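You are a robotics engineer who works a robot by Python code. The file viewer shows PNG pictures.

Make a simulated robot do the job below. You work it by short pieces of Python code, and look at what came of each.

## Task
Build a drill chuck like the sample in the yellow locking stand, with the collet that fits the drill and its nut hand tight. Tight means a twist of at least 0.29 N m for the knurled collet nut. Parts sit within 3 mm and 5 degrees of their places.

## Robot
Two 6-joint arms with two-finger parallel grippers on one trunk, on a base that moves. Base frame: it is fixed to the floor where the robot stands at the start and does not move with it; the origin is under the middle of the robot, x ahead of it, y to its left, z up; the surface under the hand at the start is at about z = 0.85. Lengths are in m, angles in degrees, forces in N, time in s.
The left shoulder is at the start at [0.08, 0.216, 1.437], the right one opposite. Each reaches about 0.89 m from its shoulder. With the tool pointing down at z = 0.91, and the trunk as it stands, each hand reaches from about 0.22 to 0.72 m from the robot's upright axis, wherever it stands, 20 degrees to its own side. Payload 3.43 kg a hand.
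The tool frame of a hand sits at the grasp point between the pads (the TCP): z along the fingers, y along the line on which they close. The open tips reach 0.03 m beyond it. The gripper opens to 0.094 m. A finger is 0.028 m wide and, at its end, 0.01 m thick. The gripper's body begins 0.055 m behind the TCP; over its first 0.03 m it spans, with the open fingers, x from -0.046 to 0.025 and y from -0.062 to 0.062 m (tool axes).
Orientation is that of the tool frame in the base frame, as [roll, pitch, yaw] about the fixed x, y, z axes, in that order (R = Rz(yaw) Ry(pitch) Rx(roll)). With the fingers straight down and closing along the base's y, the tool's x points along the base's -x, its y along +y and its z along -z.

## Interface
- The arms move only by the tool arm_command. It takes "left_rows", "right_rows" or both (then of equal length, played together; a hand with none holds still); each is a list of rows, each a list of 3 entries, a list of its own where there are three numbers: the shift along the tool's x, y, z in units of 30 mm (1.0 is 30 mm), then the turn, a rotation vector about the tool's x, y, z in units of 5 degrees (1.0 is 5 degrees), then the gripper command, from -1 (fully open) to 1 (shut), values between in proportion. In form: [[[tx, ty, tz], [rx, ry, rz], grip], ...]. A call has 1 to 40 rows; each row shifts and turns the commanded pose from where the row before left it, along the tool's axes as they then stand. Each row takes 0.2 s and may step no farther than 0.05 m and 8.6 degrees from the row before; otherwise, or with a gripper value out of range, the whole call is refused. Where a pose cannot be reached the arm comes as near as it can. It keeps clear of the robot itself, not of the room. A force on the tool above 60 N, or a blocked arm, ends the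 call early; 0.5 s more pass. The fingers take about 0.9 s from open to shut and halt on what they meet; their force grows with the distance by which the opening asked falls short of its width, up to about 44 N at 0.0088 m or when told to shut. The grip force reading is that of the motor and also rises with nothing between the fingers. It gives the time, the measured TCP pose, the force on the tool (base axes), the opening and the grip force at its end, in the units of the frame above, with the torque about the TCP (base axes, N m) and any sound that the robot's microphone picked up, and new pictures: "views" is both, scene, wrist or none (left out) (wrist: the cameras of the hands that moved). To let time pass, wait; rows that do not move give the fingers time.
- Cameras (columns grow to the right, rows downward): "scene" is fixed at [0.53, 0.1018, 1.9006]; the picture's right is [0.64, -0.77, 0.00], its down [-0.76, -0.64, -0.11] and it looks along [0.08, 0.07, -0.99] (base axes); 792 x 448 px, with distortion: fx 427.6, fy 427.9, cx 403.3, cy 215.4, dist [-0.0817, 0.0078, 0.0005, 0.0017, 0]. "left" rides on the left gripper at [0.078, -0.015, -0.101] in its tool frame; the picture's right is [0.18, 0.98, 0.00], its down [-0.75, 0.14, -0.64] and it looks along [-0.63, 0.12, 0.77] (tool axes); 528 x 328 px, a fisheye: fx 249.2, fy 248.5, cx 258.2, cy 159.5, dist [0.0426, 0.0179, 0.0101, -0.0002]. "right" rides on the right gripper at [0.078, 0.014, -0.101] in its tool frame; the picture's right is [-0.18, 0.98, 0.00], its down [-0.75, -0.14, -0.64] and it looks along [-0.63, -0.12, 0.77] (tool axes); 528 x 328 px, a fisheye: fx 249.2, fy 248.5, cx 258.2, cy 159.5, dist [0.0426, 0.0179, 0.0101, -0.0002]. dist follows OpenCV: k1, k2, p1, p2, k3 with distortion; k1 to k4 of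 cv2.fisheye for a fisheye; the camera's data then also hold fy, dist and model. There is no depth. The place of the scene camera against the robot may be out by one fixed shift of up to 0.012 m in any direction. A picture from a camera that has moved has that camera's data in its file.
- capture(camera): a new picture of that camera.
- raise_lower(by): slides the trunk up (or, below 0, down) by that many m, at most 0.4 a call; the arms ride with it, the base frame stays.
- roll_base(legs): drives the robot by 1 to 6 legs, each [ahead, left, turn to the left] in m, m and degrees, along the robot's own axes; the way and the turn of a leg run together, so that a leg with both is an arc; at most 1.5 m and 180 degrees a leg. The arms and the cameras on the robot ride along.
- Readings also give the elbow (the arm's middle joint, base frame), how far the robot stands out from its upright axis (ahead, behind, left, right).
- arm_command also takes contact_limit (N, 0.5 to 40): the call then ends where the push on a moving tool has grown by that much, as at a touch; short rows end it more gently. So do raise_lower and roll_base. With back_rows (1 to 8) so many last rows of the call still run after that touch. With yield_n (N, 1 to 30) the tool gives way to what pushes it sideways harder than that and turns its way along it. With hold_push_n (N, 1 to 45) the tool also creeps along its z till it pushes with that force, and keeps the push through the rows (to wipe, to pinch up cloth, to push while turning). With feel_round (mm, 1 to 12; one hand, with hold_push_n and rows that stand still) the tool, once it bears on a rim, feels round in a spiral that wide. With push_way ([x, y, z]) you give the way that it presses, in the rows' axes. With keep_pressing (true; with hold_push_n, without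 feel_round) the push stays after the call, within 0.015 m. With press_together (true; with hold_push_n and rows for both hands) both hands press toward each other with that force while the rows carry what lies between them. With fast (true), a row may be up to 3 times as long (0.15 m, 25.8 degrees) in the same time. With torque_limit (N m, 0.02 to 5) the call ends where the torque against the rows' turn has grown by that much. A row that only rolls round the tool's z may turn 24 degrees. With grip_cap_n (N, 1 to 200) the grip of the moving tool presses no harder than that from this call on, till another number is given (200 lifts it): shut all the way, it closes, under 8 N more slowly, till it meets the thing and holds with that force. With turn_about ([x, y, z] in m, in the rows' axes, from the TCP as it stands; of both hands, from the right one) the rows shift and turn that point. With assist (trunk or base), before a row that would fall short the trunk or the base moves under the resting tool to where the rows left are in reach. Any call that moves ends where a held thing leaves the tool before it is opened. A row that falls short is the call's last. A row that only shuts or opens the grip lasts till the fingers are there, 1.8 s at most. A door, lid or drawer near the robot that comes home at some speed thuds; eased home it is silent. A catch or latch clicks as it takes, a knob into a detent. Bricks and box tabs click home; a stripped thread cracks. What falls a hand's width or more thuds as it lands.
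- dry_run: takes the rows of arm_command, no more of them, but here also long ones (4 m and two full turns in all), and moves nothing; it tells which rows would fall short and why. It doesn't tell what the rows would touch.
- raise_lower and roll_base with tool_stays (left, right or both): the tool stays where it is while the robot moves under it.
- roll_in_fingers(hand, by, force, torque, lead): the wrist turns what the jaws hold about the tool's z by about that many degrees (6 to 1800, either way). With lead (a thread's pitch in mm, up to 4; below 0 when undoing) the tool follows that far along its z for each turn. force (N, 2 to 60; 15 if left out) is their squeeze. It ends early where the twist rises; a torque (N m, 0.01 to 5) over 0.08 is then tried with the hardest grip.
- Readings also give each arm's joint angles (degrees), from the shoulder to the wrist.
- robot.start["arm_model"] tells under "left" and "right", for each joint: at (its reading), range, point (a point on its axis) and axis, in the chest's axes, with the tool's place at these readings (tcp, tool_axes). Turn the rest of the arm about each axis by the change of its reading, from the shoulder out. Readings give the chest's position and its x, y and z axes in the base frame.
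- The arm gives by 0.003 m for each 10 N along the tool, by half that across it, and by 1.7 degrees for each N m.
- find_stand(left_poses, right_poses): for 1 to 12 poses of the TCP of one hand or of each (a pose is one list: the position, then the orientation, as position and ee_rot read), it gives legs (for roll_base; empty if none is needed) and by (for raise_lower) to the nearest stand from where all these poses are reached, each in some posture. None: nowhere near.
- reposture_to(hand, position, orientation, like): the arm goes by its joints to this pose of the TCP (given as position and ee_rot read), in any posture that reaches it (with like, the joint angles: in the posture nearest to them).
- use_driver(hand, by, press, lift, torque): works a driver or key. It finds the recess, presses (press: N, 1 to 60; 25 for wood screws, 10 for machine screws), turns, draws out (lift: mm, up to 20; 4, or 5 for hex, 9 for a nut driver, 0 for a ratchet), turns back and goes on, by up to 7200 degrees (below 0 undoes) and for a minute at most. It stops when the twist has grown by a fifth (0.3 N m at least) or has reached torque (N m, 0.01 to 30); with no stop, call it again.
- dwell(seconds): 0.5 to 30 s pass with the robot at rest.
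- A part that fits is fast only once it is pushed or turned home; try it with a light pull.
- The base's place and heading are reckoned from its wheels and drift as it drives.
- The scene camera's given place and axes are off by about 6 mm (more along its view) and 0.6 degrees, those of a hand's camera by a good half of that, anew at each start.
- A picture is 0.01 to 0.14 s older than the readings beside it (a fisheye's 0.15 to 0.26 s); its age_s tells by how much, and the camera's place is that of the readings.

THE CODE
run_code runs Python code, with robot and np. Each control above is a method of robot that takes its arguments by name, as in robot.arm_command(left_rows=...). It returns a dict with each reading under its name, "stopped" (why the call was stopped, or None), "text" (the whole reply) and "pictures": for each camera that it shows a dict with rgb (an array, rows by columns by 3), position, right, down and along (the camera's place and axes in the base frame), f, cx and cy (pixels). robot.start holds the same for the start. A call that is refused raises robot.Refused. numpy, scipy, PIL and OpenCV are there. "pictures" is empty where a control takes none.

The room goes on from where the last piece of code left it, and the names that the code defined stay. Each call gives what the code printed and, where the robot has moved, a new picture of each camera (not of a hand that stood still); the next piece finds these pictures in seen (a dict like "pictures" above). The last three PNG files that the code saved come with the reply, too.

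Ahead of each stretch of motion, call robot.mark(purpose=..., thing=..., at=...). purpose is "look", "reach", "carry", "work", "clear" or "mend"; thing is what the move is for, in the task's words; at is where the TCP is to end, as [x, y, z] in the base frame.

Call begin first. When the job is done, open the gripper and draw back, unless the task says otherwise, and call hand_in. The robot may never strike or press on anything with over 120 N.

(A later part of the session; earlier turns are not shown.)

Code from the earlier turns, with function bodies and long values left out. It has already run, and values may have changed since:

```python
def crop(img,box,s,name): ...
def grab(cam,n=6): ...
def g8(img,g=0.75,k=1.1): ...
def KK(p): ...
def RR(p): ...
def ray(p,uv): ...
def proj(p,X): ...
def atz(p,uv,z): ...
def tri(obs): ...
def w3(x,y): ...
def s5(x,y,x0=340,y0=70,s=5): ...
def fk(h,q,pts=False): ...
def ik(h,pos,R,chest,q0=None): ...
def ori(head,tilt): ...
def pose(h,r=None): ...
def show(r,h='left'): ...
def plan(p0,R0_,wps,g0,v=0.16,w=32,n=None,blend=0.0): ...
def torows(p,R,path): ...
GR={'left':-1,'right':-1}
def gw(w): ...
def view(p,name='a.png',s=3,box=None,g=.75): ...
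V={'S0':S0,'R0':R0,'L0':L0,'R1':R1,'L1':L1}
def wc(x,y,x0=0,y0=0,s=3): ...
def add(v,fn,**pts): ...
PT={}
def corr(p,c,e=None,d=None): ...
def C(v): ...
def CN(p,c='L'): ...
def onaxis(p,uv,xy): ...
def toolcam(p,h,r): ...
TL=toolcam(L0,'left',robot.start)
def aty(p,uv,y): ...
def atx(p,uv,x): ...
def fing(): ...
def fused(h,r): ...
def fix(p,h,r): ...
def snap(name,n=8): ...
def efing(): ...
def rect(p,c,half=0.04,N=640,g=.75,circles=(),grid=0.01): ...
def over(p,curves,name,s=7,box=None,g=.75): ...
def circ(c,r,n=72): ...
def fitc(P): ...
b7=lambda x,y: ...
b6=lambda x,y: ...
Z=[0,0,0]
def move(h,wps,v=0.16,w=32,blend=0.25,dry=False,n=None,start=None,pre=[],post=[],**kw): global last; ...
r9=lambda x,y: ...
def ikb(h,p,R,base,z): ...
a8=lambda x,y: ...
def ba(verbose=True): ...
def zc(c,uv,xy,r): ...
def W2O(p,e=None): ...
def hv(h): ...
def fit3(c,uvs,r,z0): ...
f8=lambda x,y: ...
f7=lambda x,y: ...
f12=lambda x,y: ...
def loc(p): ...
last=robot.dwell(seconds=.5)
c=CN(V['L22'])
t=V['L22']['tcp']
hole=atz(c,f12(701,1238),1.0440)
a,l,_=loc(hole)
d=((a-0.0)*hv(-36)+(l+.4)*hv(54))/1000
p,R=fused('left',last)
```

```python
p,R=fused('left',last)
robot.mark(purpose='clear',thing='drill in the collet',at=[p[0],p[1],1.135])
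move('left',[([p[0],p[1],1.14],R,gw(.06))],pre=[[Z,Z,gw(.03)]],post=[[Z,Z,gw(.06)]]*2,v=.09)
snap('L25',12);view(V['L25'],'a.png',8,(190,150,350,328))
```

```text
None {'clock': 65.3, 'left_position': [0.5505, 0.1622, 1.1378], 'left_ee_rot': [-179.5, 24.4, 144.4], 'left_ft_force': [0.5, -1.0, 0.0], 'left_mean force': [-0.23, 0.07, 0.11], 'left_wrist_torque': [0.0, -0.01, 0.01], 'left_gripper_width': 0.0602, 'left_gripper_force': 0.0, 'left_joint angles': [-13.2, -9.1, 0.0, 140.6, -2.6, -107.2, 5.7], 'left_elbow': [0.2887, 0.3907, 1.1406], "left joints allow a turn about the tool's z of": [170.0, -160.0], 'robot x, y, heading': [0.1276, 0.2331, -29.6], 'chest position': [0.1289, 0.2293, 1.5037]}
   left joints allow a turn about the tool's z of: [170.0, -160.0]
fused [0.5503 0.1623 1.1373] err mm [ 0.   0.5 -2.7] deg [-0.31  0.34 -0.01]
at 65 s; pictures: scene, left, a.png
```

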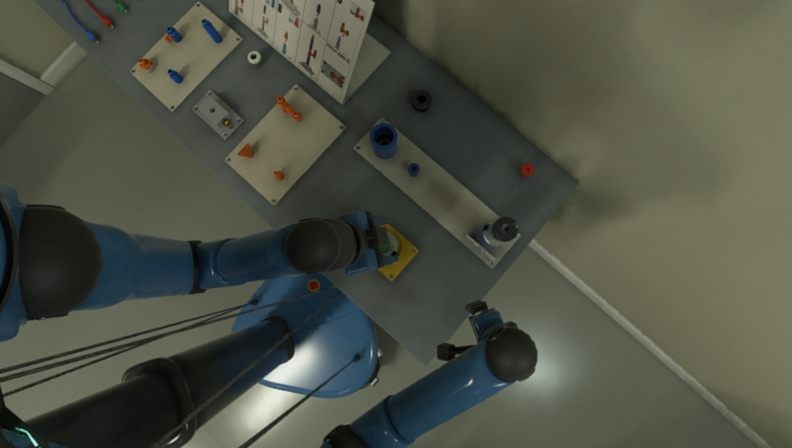

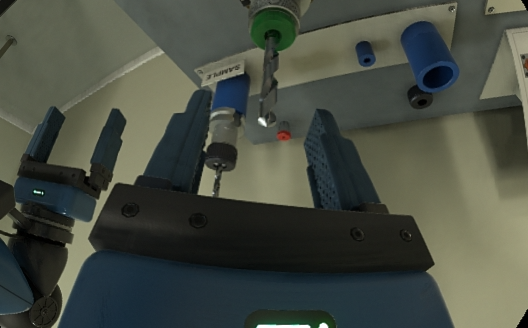

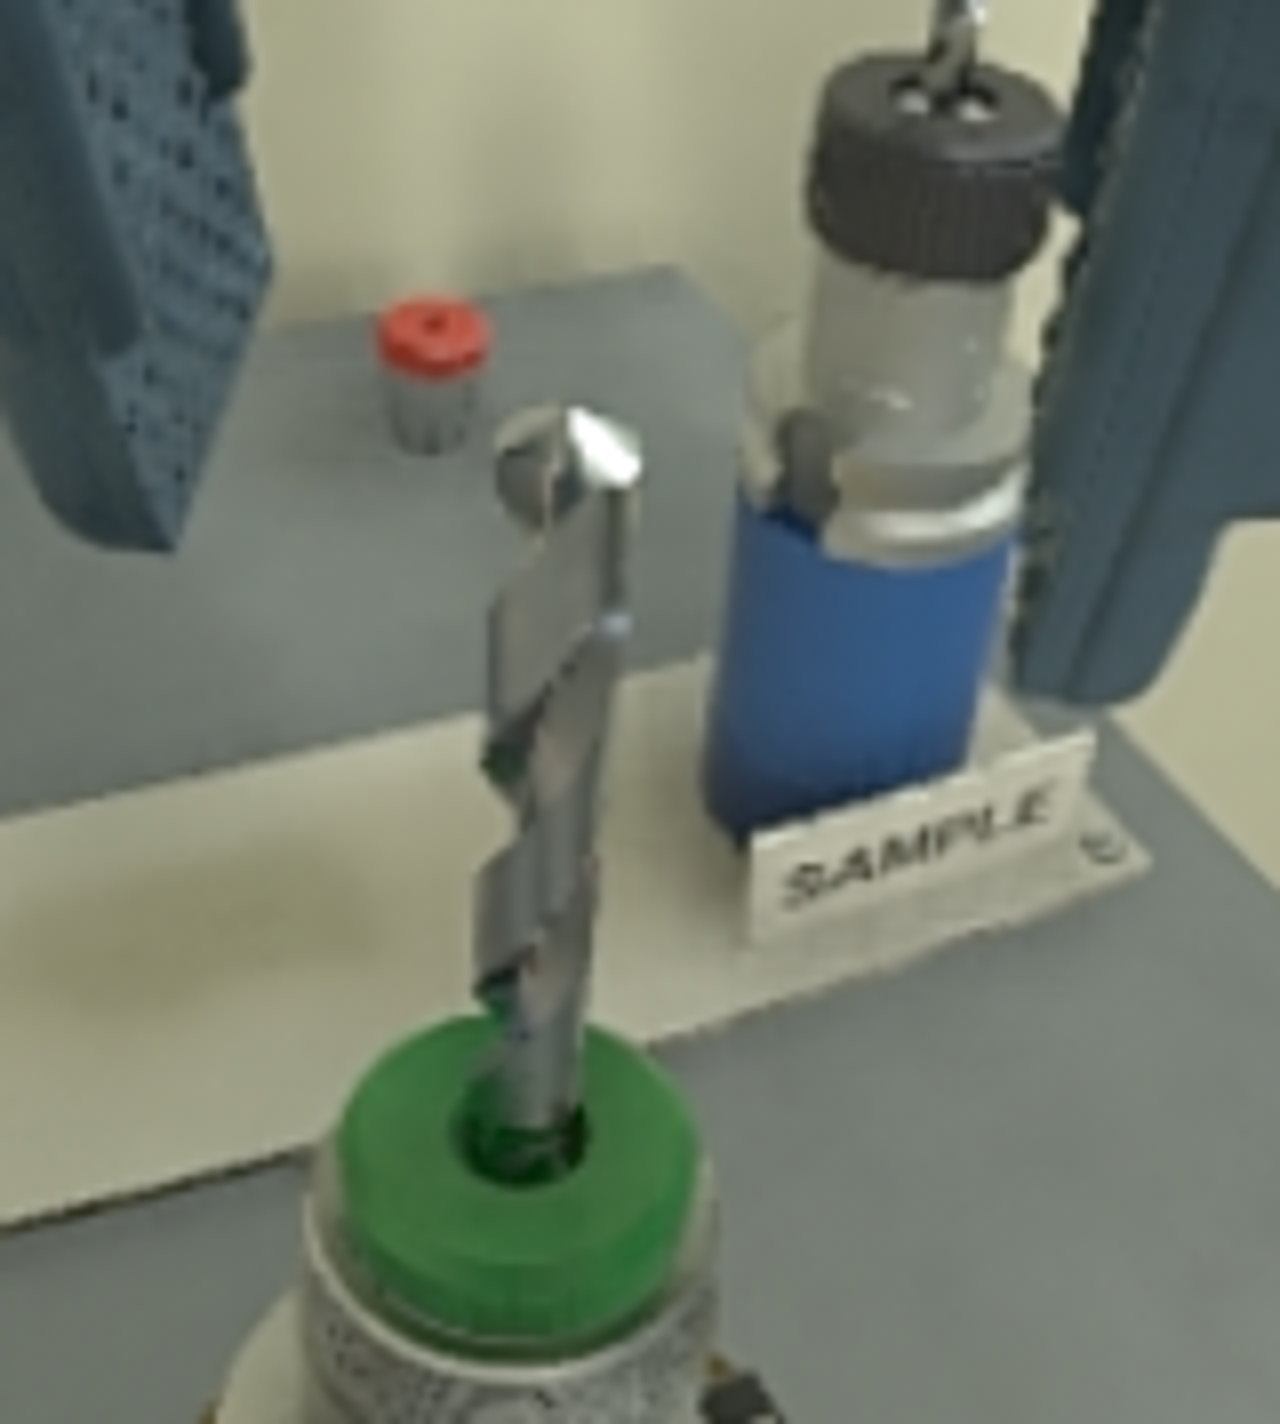

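```python
c=CN(V['L25']);f8=lambda x,y:wc(x,y,190,150,8)
for z in (1.043,1.044):
    hole=atz(c,f8(521,1130),z);print(hole,'tip',onaxis(c,f8(572,410),hole[:2]),'rim',zc(c,f8(510,1360),hole[:2],.0178))
ang=np.arccos(ray(c,f8(340,1145))@ray(c,f8(700,1168)));print('by size',c['position']+ray(c,f8(521,1130))*(.0165/np.sin(ang/2)-.0016))
cam=CN(TL);print('palm edge',[atx(cam,wc(800,377),x) for x in (.021,.023,.025)])
N=W2O(PT['nut']);print(N)
B=(.1335,.2246,-29.6)
for hd in (0,40): print(ikb('left',N+[0,0,.021],ori(hd,0),B,1.425),ikb('left',N+[0,0,.13],ori(hd,0),B,1.504))
for B2 in ((-.04,.22,0),(-.03,.26,0),(-.06,.3,-10),(-.1,.36,-29.6),(-.09,.36,-29.6)):
    print(B2,[ikb('left',[.55,.162,z],ori(0,0),B2,1.504) for z in (1.18,1.07)])
```

```text
[0.5515 0.163  1.043 ] tip [0.5515 0.163  1.123 ] rim 1.0318
[0.5509 0.1633 1.044 ] tip [0.5509 0.1633 1.1235] rim 1.033
by size [0.5518 0.1628 1.0425]
palm edge [array([ 0.021 , -0.0051, -0.0531]), array([ 0.023 , -0.0055, -0.0549]), array([ 0.025 , -0.0059, -0.0566])]
[0.892  0.3391 0.8798]
(array([ 26.,  45.,   0.,  35.,   0., -80.,   4.]), np.float64(0.0), array([0.59, 0.36, 1.2 ])) (array([ 26.,  43.,   0.,  45.,   0., -88.,   4.]), np.float64(0.0), array([0.58, 0.36, 1.26]))
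(array([ 26.,  45.,   0.,  35.,   0., -80.,  44.]), np.float64(0.0), array([0.59, 0.36, 1.2 ])) (array([ 26.,  43.,   0.,  45.,   0., -88.,  44.]), np.float64(0.0), array([0.58, 0.36, 1.26]))
(-0.04, 0.22, 0) [(array([ -28.,   45.,    0.,   71.,    0., -115.,   28.]), np.float64(5.8), array([0.28, 0.3 , 1.28])), (array([ -28.,   41.,    0.,   59.,    0., -100.,   28.]), np.float64(0.0), array([0.27, 0.31, 1.26]))]
(-0.03, 0.26, 0) [(array([ -32.,   47.,    0.,   67.,    0., -115.,   32.]), np.float64(0.0), array([0.29, 0.32, 1.29])), (array([-32.,  44.,   0.,  54.,   0., -98.,  32.]), np.float64(0.0), array([0.28, 0.33, 1.27]))]
(-0.06, 0.3, -10) [(array([ -24.,   49.,    0.,   64.,    0., -113.,   34.]), np.float64(0.0), array([0.29, 0.33, 1.29])), (array([-24.,  45.,   0.,  51.,   0., -96.,  34.]), np.float64(0.0), array([0.28, 0.34, 1.28]))]
(-0.1, 0.36, -29.6) [(array([  -6.,   47.,    0.,   68.,    0., -115.,   36.]), np.float64(0.0), array([0.3 , 0.34, 1.28])), (array([ -6.,  43.,   0.,  55.,   0., -98.,  36.]), np.float64(0.0), array([0.29, 0.34, 1.26]))]
(-0.09, 0.36, -29.6) [(array([  -7.,   45.,    0.,   71.,    0., -115.,   37.]), np.float64(5.3), array([0.3 , 0.34, 1.28])), (array([  -7.,   41.,    0.,   59.,    0., -100.,   37.]), np.float64(0.0), array([0.29, 0.35, 1.26]))]
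at 65 s; pictures: none, as the robot has not moved
```

```python
p,R=fused('left',last);RN=ori(25,0)
wps=[([.565,.158,1.17],R,gw(.066)),([.72,.25,1.15],ori(-8,15),gw(.074)),([N[0],N[1],1.012],RN,gw(.074))]
move('left',wps,dry=True)
robot.mark(purpose='reach',thing='knurled collet nut',at=[N[0],N[1],.90])
move('left',wps,blend=.15)
last=robot.raise_lower(by=-.08);show(last)
snap('L26',12);view(V['L26'],'a.png',8,(170,160,370,328),g=.6)
```

```text
17 left hand would fall short: row 4, 6 (row 4: joint 5 at its end (1 is at the shoulder); short by 0.01 m and 2.0 degrees; another posture of the arm reaches the last pose; with assist the robot looks for a place from which the rows are in reach)
None {'clock': 66.8, 'left_position': [0.6132, 0.1859, 1.1615], 'left_ee_rot': [-179.3, 22.1, 152.7], 'left_ft_force': [-0.5, 0.2, -0.3], 'left_wrist_torque': [-0.05, 0.03, -0.02], 'left_gripper_width': 0.0685, 'left_gripper_force': 0.1, 'left_joint angles': [-2.8, 0.9, 0.0, 136.3, -1.3, -115.2, 4.2], 'left_elbow': [0.3424, 0.3527, 1.1424], 'left hand out of reach, approached as far as the arm can': 'row 5 (row 5: joint 5 at its end (1 is at the shoulder); short by 0.03 m and 5.0 degrees)', "left joints allow a turn about the tool's z of": [170.0, -160.0], 'robot x, y, heading': [0.1276, 0.2331, -29.6], 'chest position': [0.1285, 0.2274, 1.5041]}
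   left hand out of reach, approached as far as the arm can: row 5 (row 5: joint 5 at its end (1 is at the shoulder); short by 0.03 m and 5.0 degrees)
   left joints allow a turn about the tool's z of: [170.0, -160.0]
fused [0.6131 0.1856 1.1612] err mm [-279.  -153.5  149.2] deg [ -1.18 -22.84 -51.76]
None {'clock': 68.3, 'left_position': [0.6134, 0.1854, 1.0816], 'left_ee_rot': [-179.3, 22.1, 152.7], 'left_ft_force': [0.0, 0.1, -0.1], 'left_wrist_torque': [-0.01, -0.04, 0.03], 'left_gripper_width': 0.0685, 'left_gripper_force': 0.0, 'left_joint angles': [-2.7, 1.0, 0.0, 136.4, -1.3, -115.2, 4.1], 'left_elbow': [0.3401, 0.3534, 1.0634], 'robot x, y, heading': [0.1276, 0.2331, -29.6], 'chest position': [0.1287, 0.2293, 1.4258]}
at 68 s; pictures: scene, right, left, a.png
```

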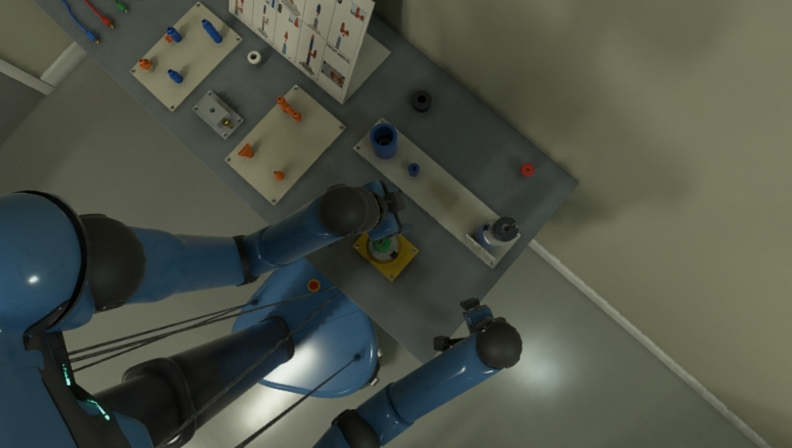

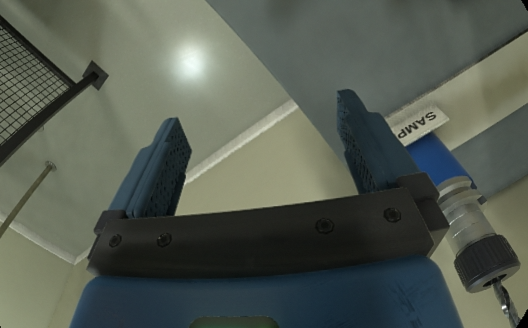

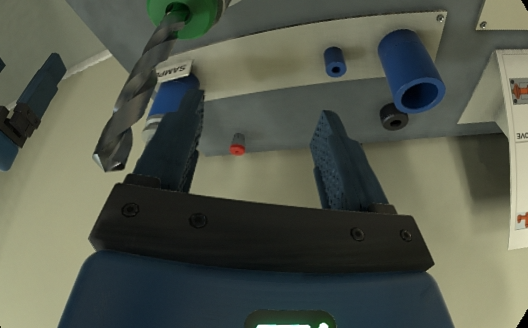

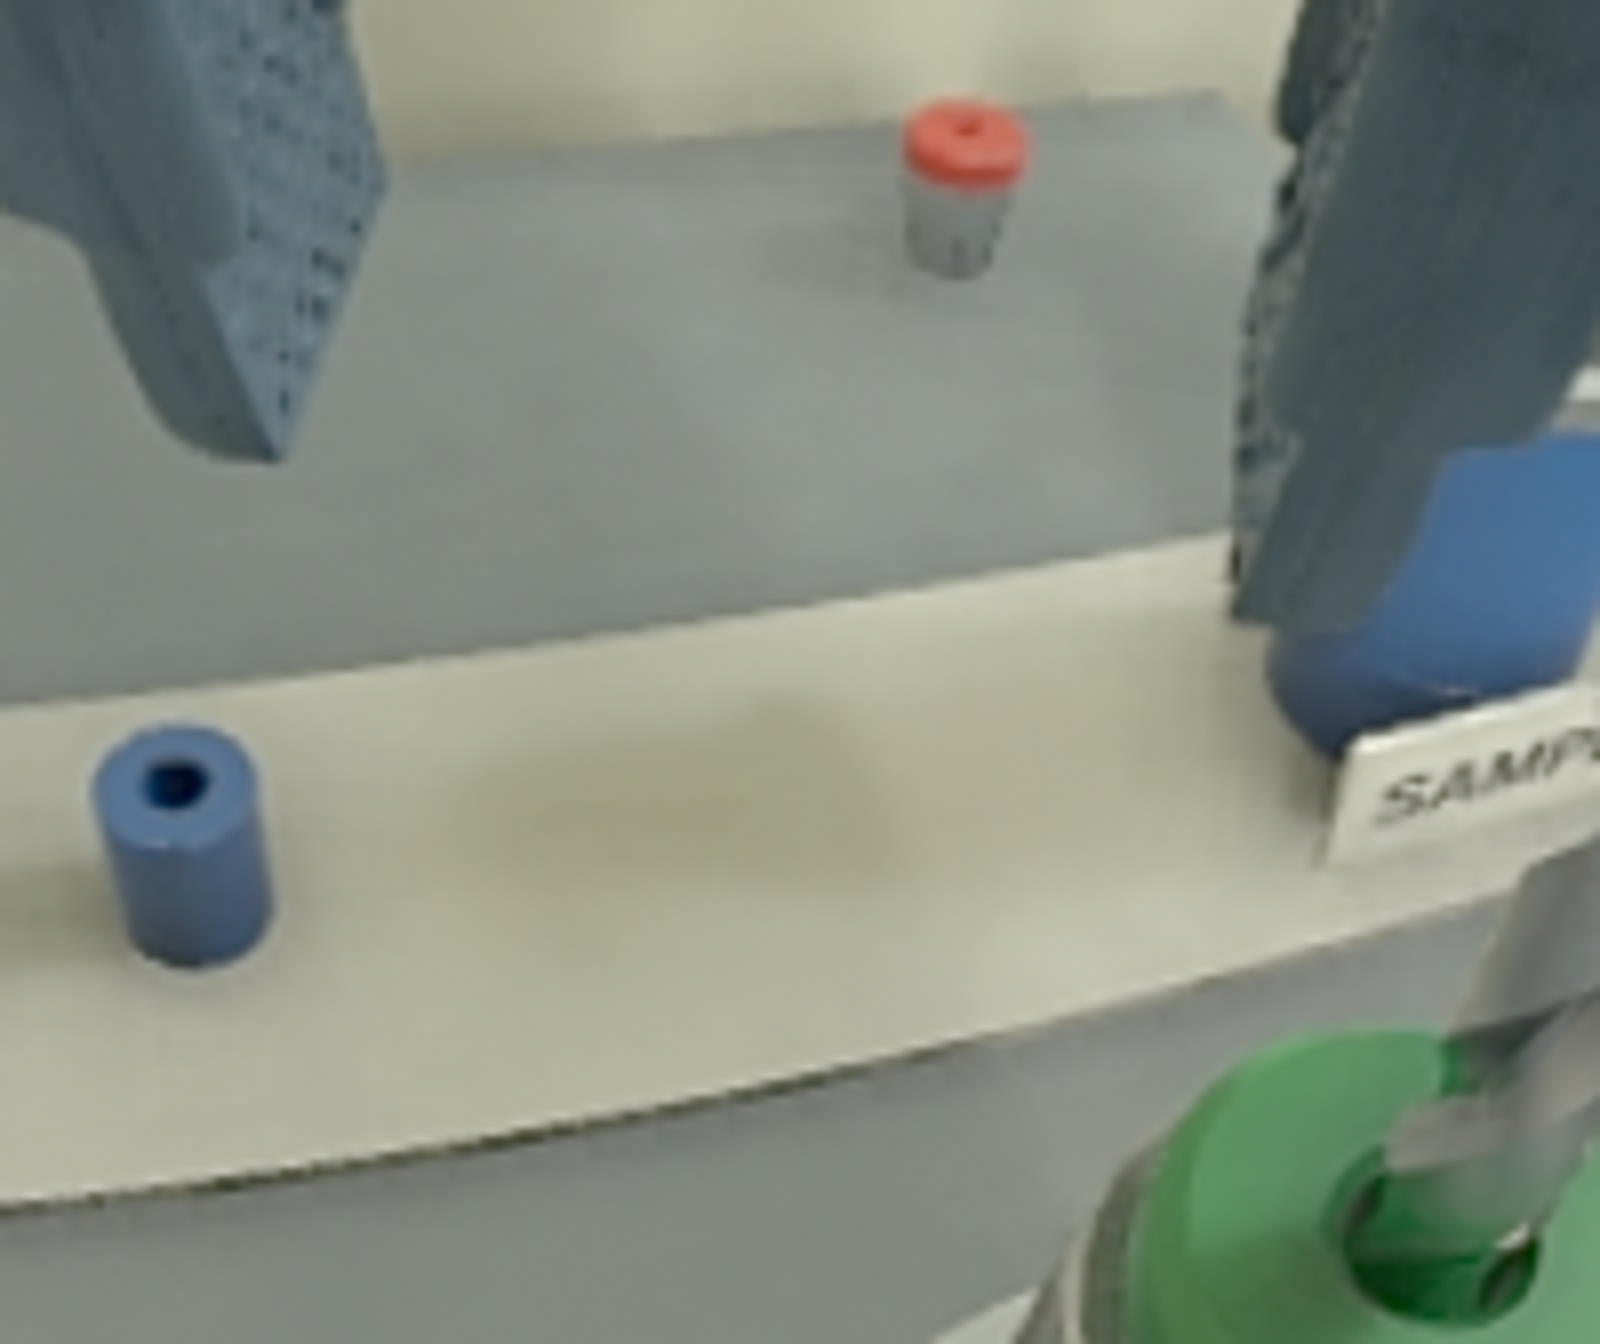

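```python
c=CN(V['L26']);ax=np.array([.5512,.163])
over(c,[np.array([[*ax,z] for z in np.arange(1.044,1.1236,.002)]),circ([*ax,1.0435],.0145)],'a.png',7,(290,110,470,328))
p,R=fused('left',last);print('tip in tool',R.T@(np.r_[ax,1.1233]-p));GR['left']=gw(.0685)
def reach_ok(h,wps,v=.16,w=32,blend=.25):
    p,R=fused(h,last);rows=torows(p,R,plan(p,R,wps,GR[h],v,w,None,blend));t=robot.dry_run(**{h+'_rows':rows})['text'];print(len(rows),t);return 'every row is in reach' in t
wps=[([.69,.235,1.078],ori(-24,25),gw(.072)),([.83,.31,1.01],ori(8,10),gw(.074)),([N[0],N[1],.94],RN,gw(.074))]
for q,Q,g in plan(p,R,wps,0,.16,32,None,.2): print(q,ikb('left',q,Q,B,1.4258)[:2],(Q.T@(np.r_[ax,1.1233]-q)).round(3))
print(reach_ok('left',wps,blend=.2))
```

```text
tip in tool [ 0.026  -0.0496 -0.0544]
[0.622  0.1914 1.0816] (array([  -1.,    1.,    0.,  135.,   -1., -114.,    3.]), np.float64(0.0)) [ 0.031 -0.058 -0.057]
[0.6391 0.2023 1.0807] (array([   2.,    2.,    0.,  134.,   -0., -113.,    1.]), np.float64(0.0)) [ 0.04  -0.075 -0.063]
[0.6647 0.2188 1.0793] (array([   7.,    4.,    0.,  131.,    1., -111.,   -1.]), np.float64(0.0)) [ 0.054 -0.099 -0.072]
[0.6899 0.2342 1.0749] (array([  10.,    6.,    0.,  128.,    2., -110.,   -2.]), np.float64(0.0)) [ 0.072 -0.119 -0.085]
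[0.7145 0.2481 1.066 ] (array([  13.,    8.,    0.,  123.,    1., -109.,   -1.]), np.float64(0.0)) [ 0.097 -0.133 -0.1  ]
[0.7388 0.2611 1.0543] (array([  15.,   12.,    0.,  117.,    0., -109.,    2.]), np.float64(0.0)) [ 0.129 -0.139 -0.117]
[0.763  0.2741 1.0426] (array([  17.,   15.,    0.,  110.,   -1., -108.,    5.]), np.float64(0.0)) [ 0.164 -0.139 -0.133]
[0.7872 0.2871 1.0308] (array([  19.,   19.,    0.,  103.,   -2., -107.,    9.]), np.float64(0.0)) [ 0.202 -0.133 -0.146]
[0.8112 0.2999 1.0187] (array([  20.,   23.,    0.,   95.,   -2., -106.,   12.]), np.float64(0.0)) [ 0.241 -0.121 -0.157]
[0.8335 0.3113 1.0031] (array([  22.,   27.,    0.,   86.,   -2., -104.,   16.]), np.float64(0.0)) [ 0.279 -0.102 -0.166]
[0.8536 0.3211 0.9833] (array([  23.,   31.,    0.,   76.,   -2., -100.,   20.]), np.float64(0.0)) [ 0.315 -0.078 -0.175]
[0.8728 0.3301 0.9617] (array([ 25.,  36.,   0.,  63.,  -1., -96.,  25.]), np.float64(0.0)) [ 0.35 -0.05 -0.18]
[0.8856 0.3361 0.9472] (array([ 26.,  40.,   0.,  53.,  -0., -92.,  27.]), np.float64(0.0)) [ 0.372 -0.027 -0.183]
[0.892  0.3391 0.94  ] (array([ 26.,  43.,   0.,  47.,   0., -90.,  29.]), np.float64(0.0)) [ 0.383 -0.016 -0.183]
14 every row is in reach
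True
at 68 s; pictures: scene, a.png
```

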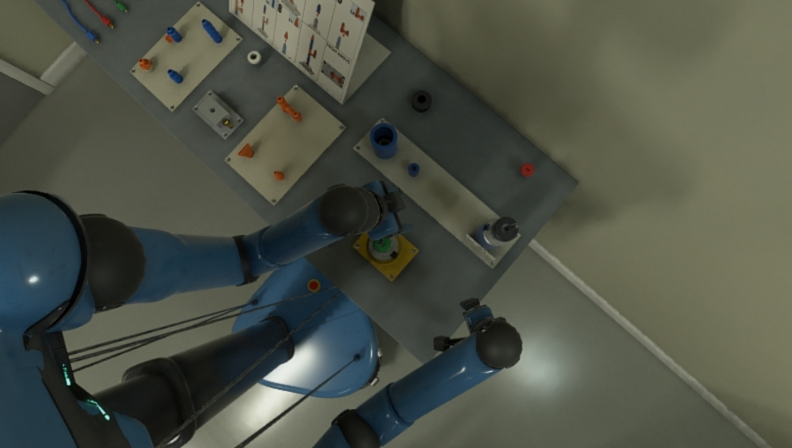

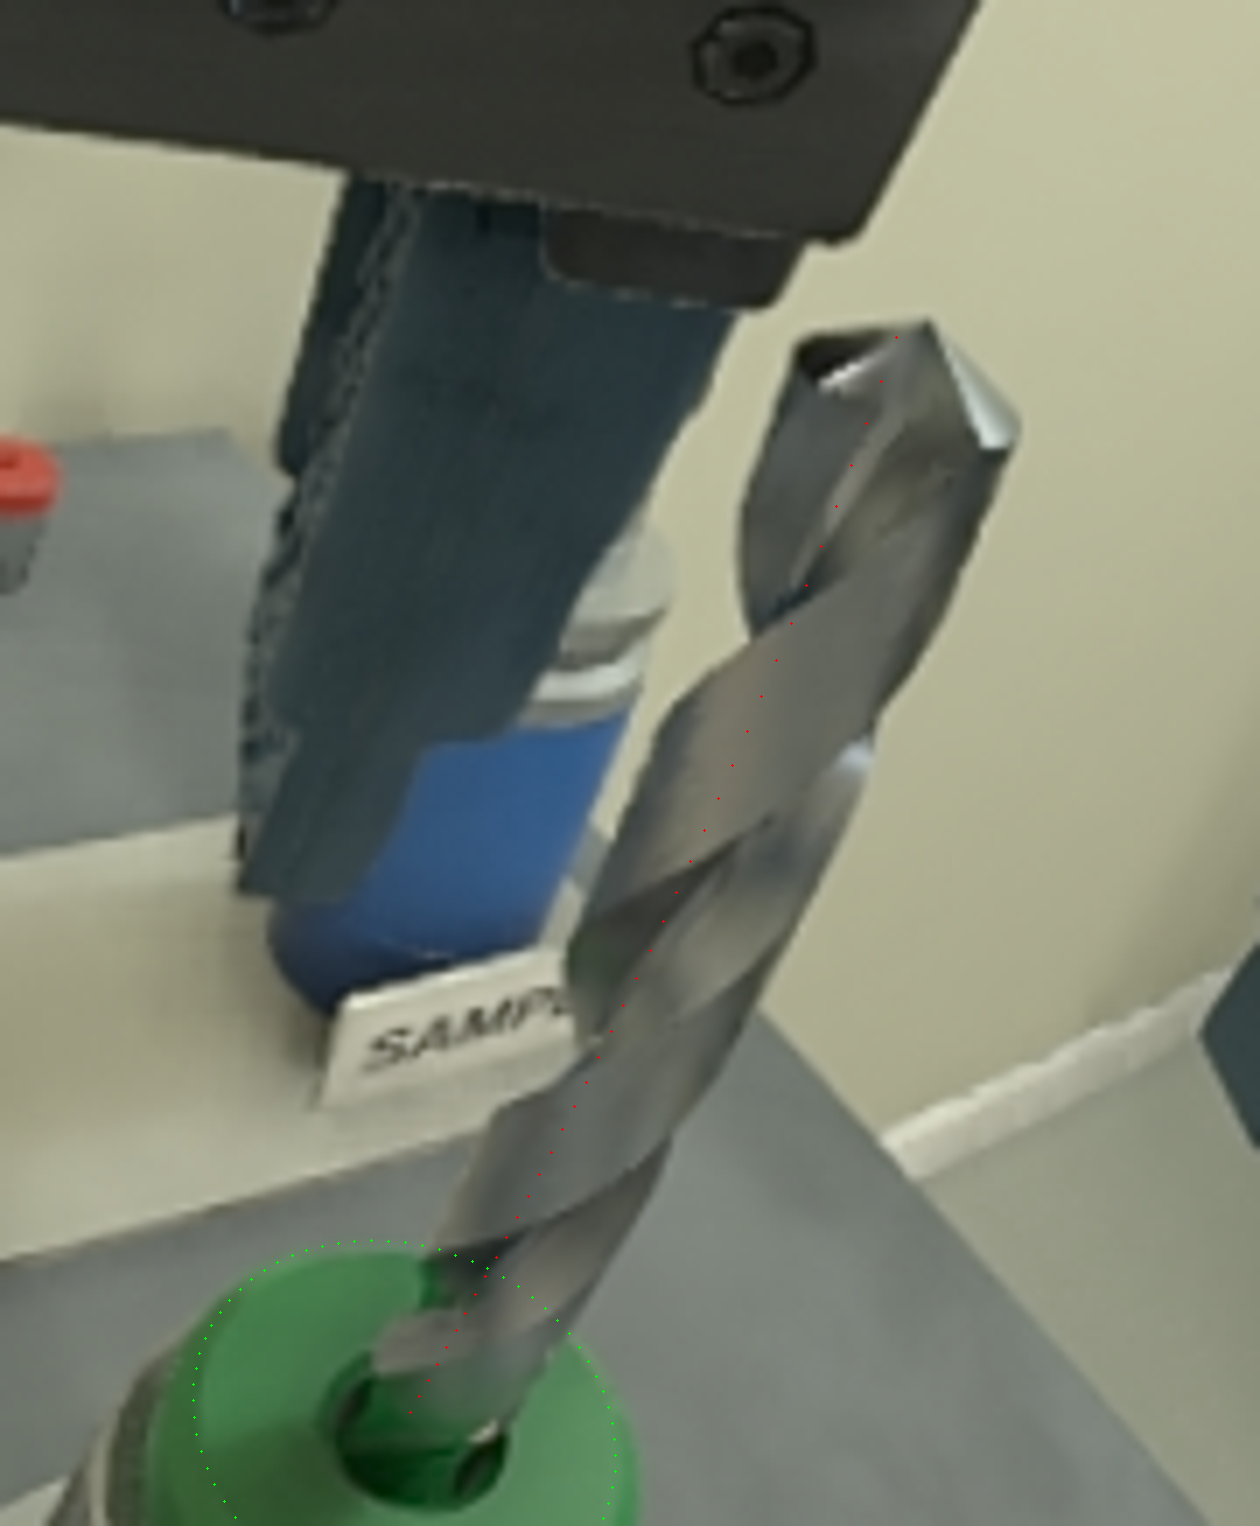

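```python
robot.mark(purpose='reach',thing='knurled collet nut',at=[N[0],N[1],.90])
move('left',wps,blend=.2,post=[[Z,Z,gw(.074)]]*2)
snap('L27',12);view(V['L27'],'a.png',8,(170,160,370,328),g=.55)
```

```text
None {'clock': 71.9, 'left_position': [0.8913, 0.3392, 0.9399], 'left_ee_rot': [179.8, 0.1, -155.0], 'left_ft_force': [0.1, -0.2, -0.5], 'left_mean force': [0.36, 0.11, -0.19], 'left_wrist_torque': [-0.01, -0.04, -0.02], 'left_gripper_width': 0.0741, 'left_gripper_force': 0.1, 'left_joint angles': [25.8, 41.8, 0.0, 48.5, -0.3, -90.3, 28.7], 'left_elbow': [0.5704, 0.3606, 1.177], "left joints allow a turn about the tool's z of": [200.0, -140.0], 'robot x, y, heading': [0.1276, 0.2331, -29.6], 'chest position': [0.1288, 0.2294, 1.4258]}
   left joints allow a turn about the tool's z of: [200.0, -140.0]
fused [0.891  0.3394 0.9399] err mm [-1.1  0.3 -0.1] deg [ 0.25 -0.01 -0.03]
at 72 s; pictures: scene, left, a.png
```

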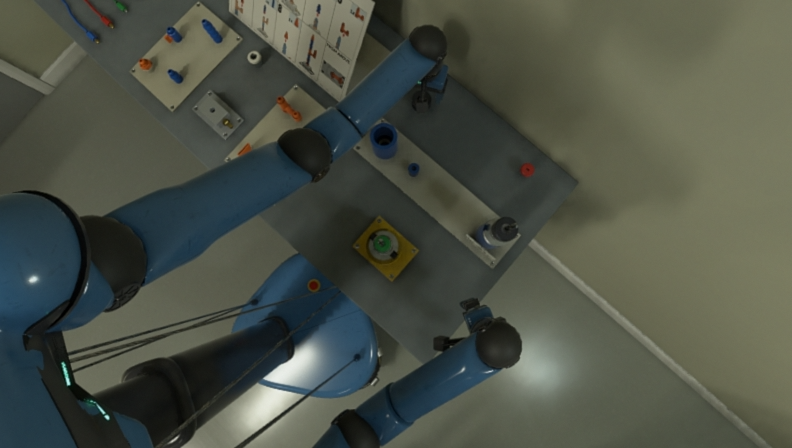

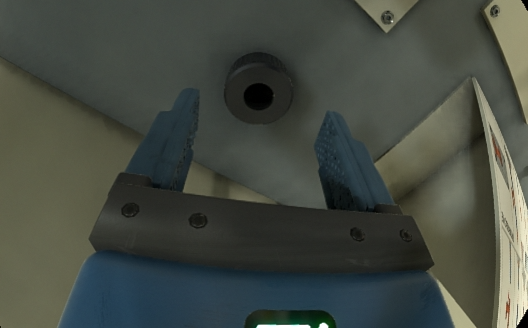

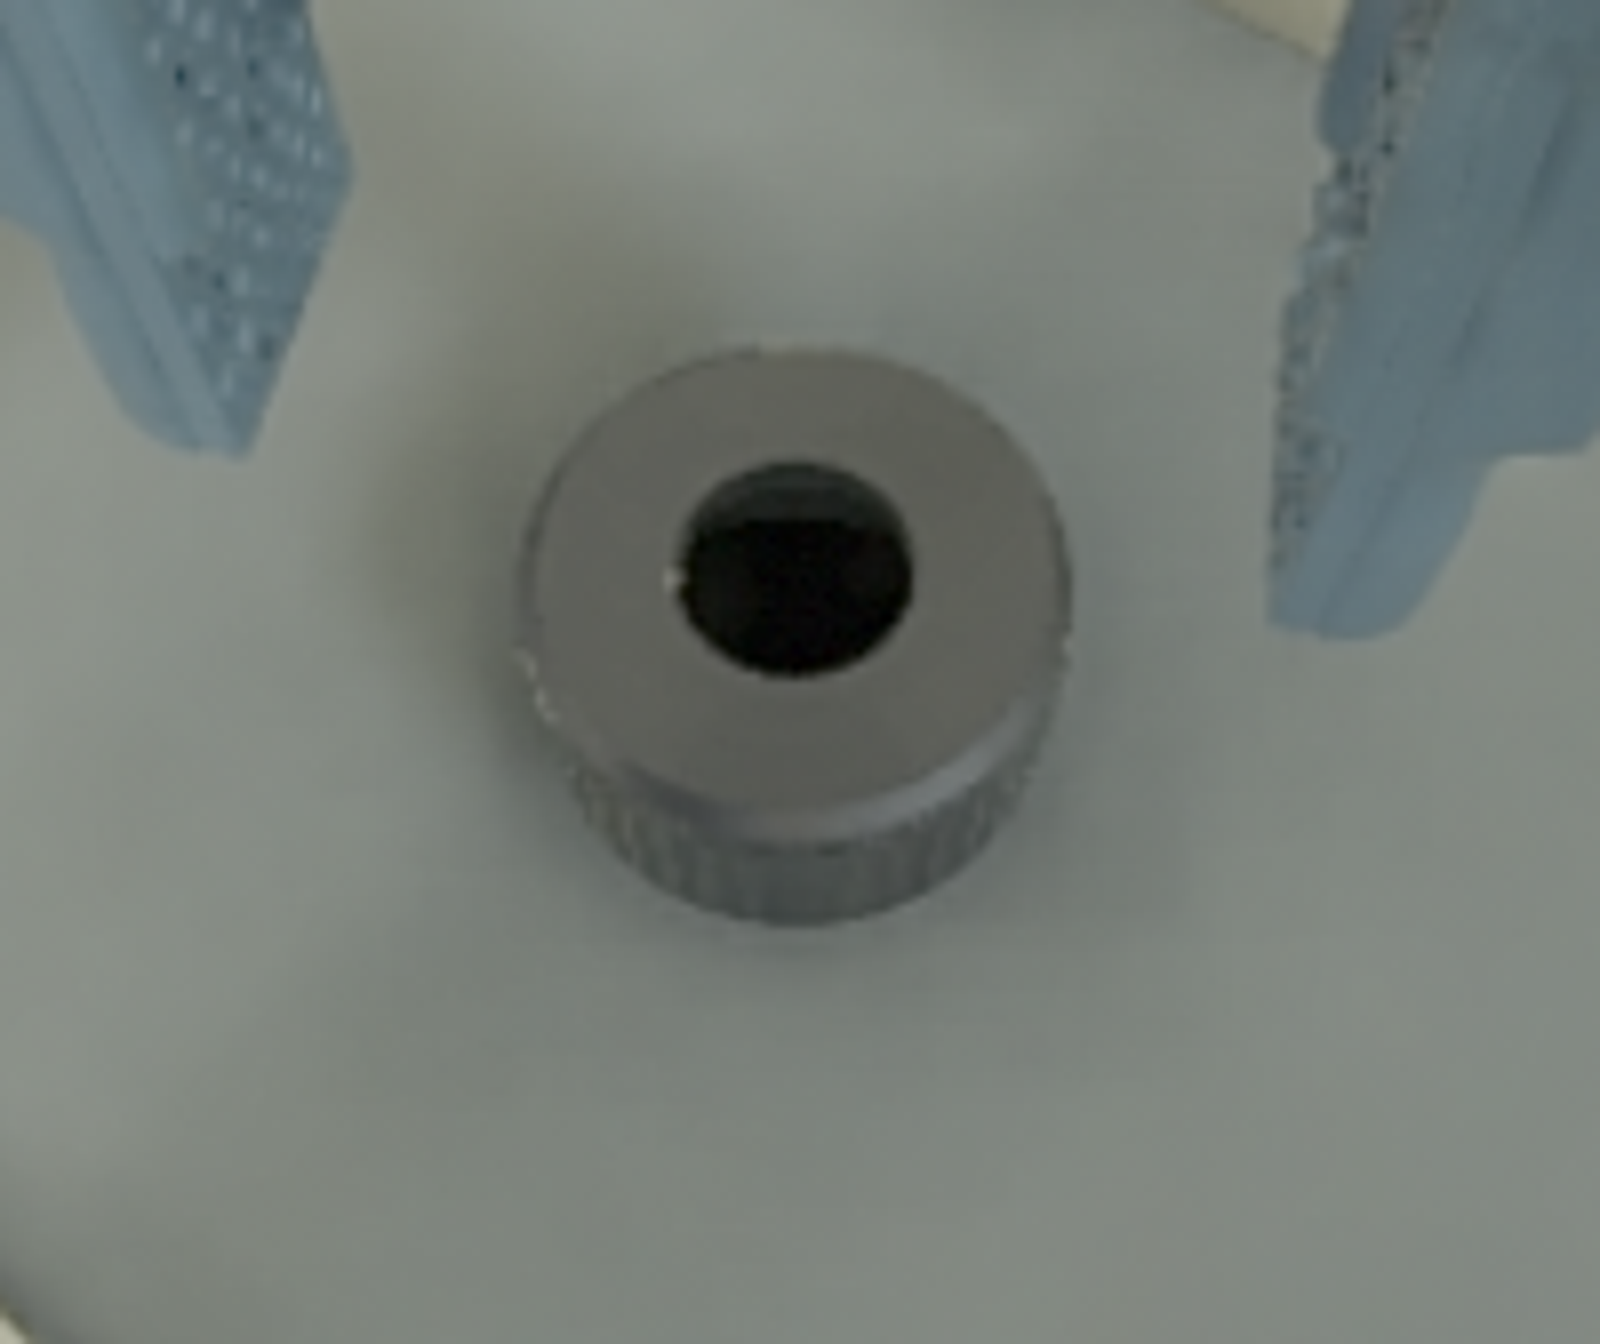

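```python
c=CN(V['L27']);f8=lambda x,y:wc(x,y,170,160,8)
cc,e=fitc(np.array([atz(c,f8(*q),.88) for q in [(795,461),(877,490),(913,572),(880,647),(795,679),(712,647),(679,570),(713,492)]]));print(cc,e,V['L27']['tcp'])
print('dia',np.linalg.norm(atz(c,f8(519,595),.878)-atz(c,f8(1073,600),.878)))
Gn=np.array([cc[0],cc[1],.9000]);wps=[(Gn,RN,gw(.064))]
assert reach_ok('left',wps,v=.06)
move('left',wps,v=.06,post=[[Z,Z,gw(.064)]]*2,start=(V['L27']['tcp'],V['L27']['R']))
snap('L28',12);c=CN(V['L28']);t=V['L28']['tcp'];R=V['L28']['R'];ctr=t+R[:,2]*(t[2]-.88)
over(c,[circ(ctr,.0105),circ(ctr-[0,0,.002],.025)],'a.png',8,(170,110,370,278),g=.55)
```

```text
[0.8916 0.3383 0.0106] 0.0003 [0.8909 0.3395 0.9397]
dia 0.04906963562868673
6 every row is in reach
None {'clock': 73.8, 'left_position': [0.8914, 0.3375, 0.9006], 'left_ee_rot': [-179.9, 0.0, -155.0], 'left_ft_force': [-0.6, 0.5, 0.2], 'left_mean force': [0.19, -0.24, 0.06], 'left_wrist_torque': [0.02, 0.0, 0.0], 'left_gripper_width': 0.0634, 'left_gripper_force': 0.1, 'left_joint angles': [25.8, 44.7, 0.0, 35.8, 0.1, -80.4, 28.7], 'left_elbow': [0.5856, 0.3575, 1.1953], "left joints allow a turn about the tool's z of": [200.0, -140.0], 'robot x, y, heading': [0.1276, 0.2331, -29.6], 'chest position': [0.1286, 0.2294, 1.4258]}
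   left joints allow a turn about the tool's z of: [200.0, -140.0]
fused [0.8915 0.3377 0.9006] err mm [-0.1 -0.6  0.6] deg [-0.09 -0.06 -0.02]
at 74 s; pictures: scene, left, a.png
```

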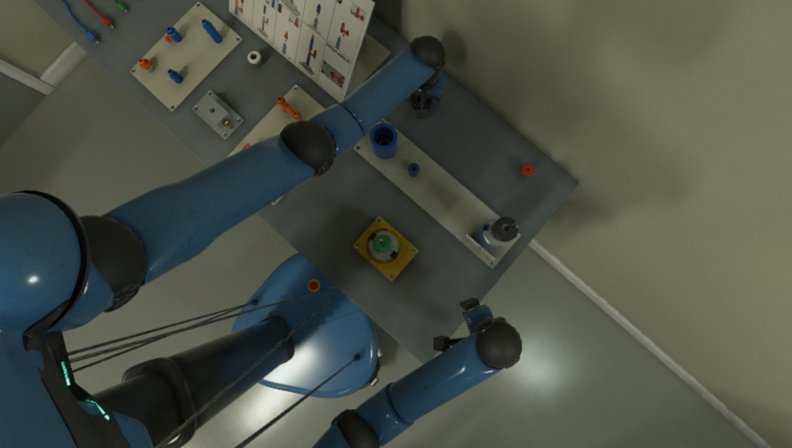

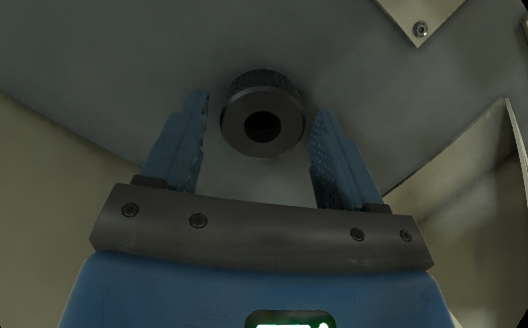

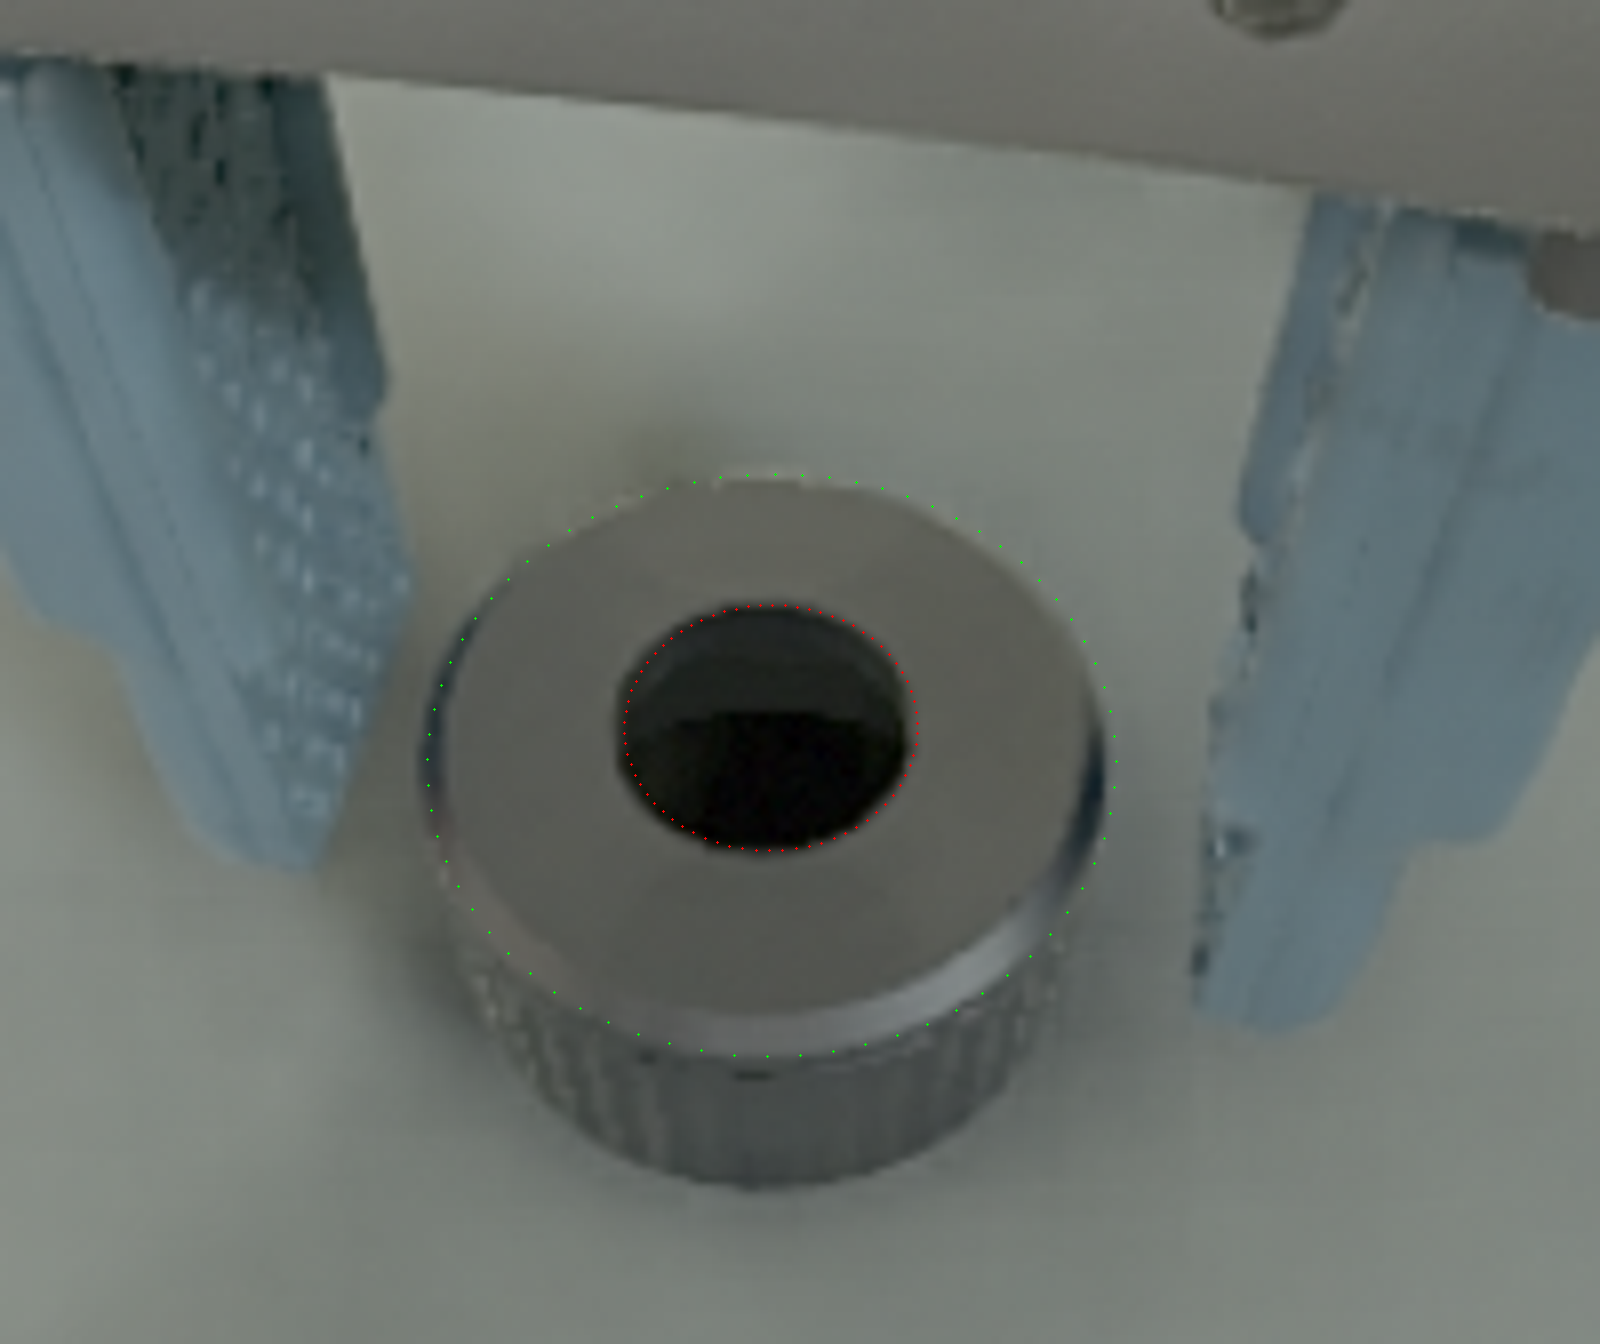

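```python
last=robot.arm_command(left_rows=[[[0,.7/30,.7/30],Z,gw(.06)],[Z,Z,1]]);GR['left']=1;show(last)
assert .047<last['left_gripper_width']<.052
robot.mark(purpose='carry',thing='knurled collet nut to the chuck',at=[.551,.163,1.188])
last=robot.raise_lower(by=.08);show(last)
snap('L29',8);view(V['L29'],'a.png',8,(170,110,370,278),g=.55)
wps=[([.895,.225,1.19],ori(90,0),1)]
print(ikb('left',wps[0][0],wps[0][1],B,1.505),reach_ok('left',wps))
```

```text
None {'clock': 75.4, 'left_position': [0.8921, 0.3389, 0.8984], 'left_ee_rot': [-179.9, -0.1, -155.0], 'left_ft_force': [0.0, -0.1, 0.7], 'left_wrist_torque': [0.05, 0.0, 0.01], 'left_gripper_width': 0.0498, 'left_gripper_force': 44.0, 'left_joint angles': [25.9, 44.9, 0.0, 35.4, 0.1, -80.2, 28.6], 'left_elbow': [0.5854, 0.3601, 1.1974], "left joints allow a turn about the tool's z of": [200.0, -140.0], 'robot x, y, heading': [0.1276, 0.2331, -29.6], 'chest position': [0.129, 0.2294, 1.4258]}
   left joints allow a turn about the tool's z of: [200.0, -140.0]
None {'clock': 77.0, 'left_position': [0.8912, 0.3381, 0.9783], 'left_ee_rot': [-179.9, 0.0, -155.0], 'left_ft_force': [1.1, -0.8, -2.1], 'left_wrist_torque': [-0.01, 0.02, 0.0], 'left_gripper_width': 0.0498, 'left_gripper_force': 44.1, 'left_joint angles': [25.9, 44.6, 0.0, 36.1, 0.1, -80.6, 28.7], 'left_elbow': [0.5851, 0.3548, 1.275], 'robot x, y, heading': [0.1276, 0.2331, -29.6], 'chest position': [0.1289, 0.2292, 1.5036]}
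13 every row is in reach
(array([  15.,   51.,    0.,   62.,    0., -113.,  104.]), np.float64(0.0), array([0.6, 0.3, 1.3])) True
at 77 s; pictures: scene, right, left, a.png
```

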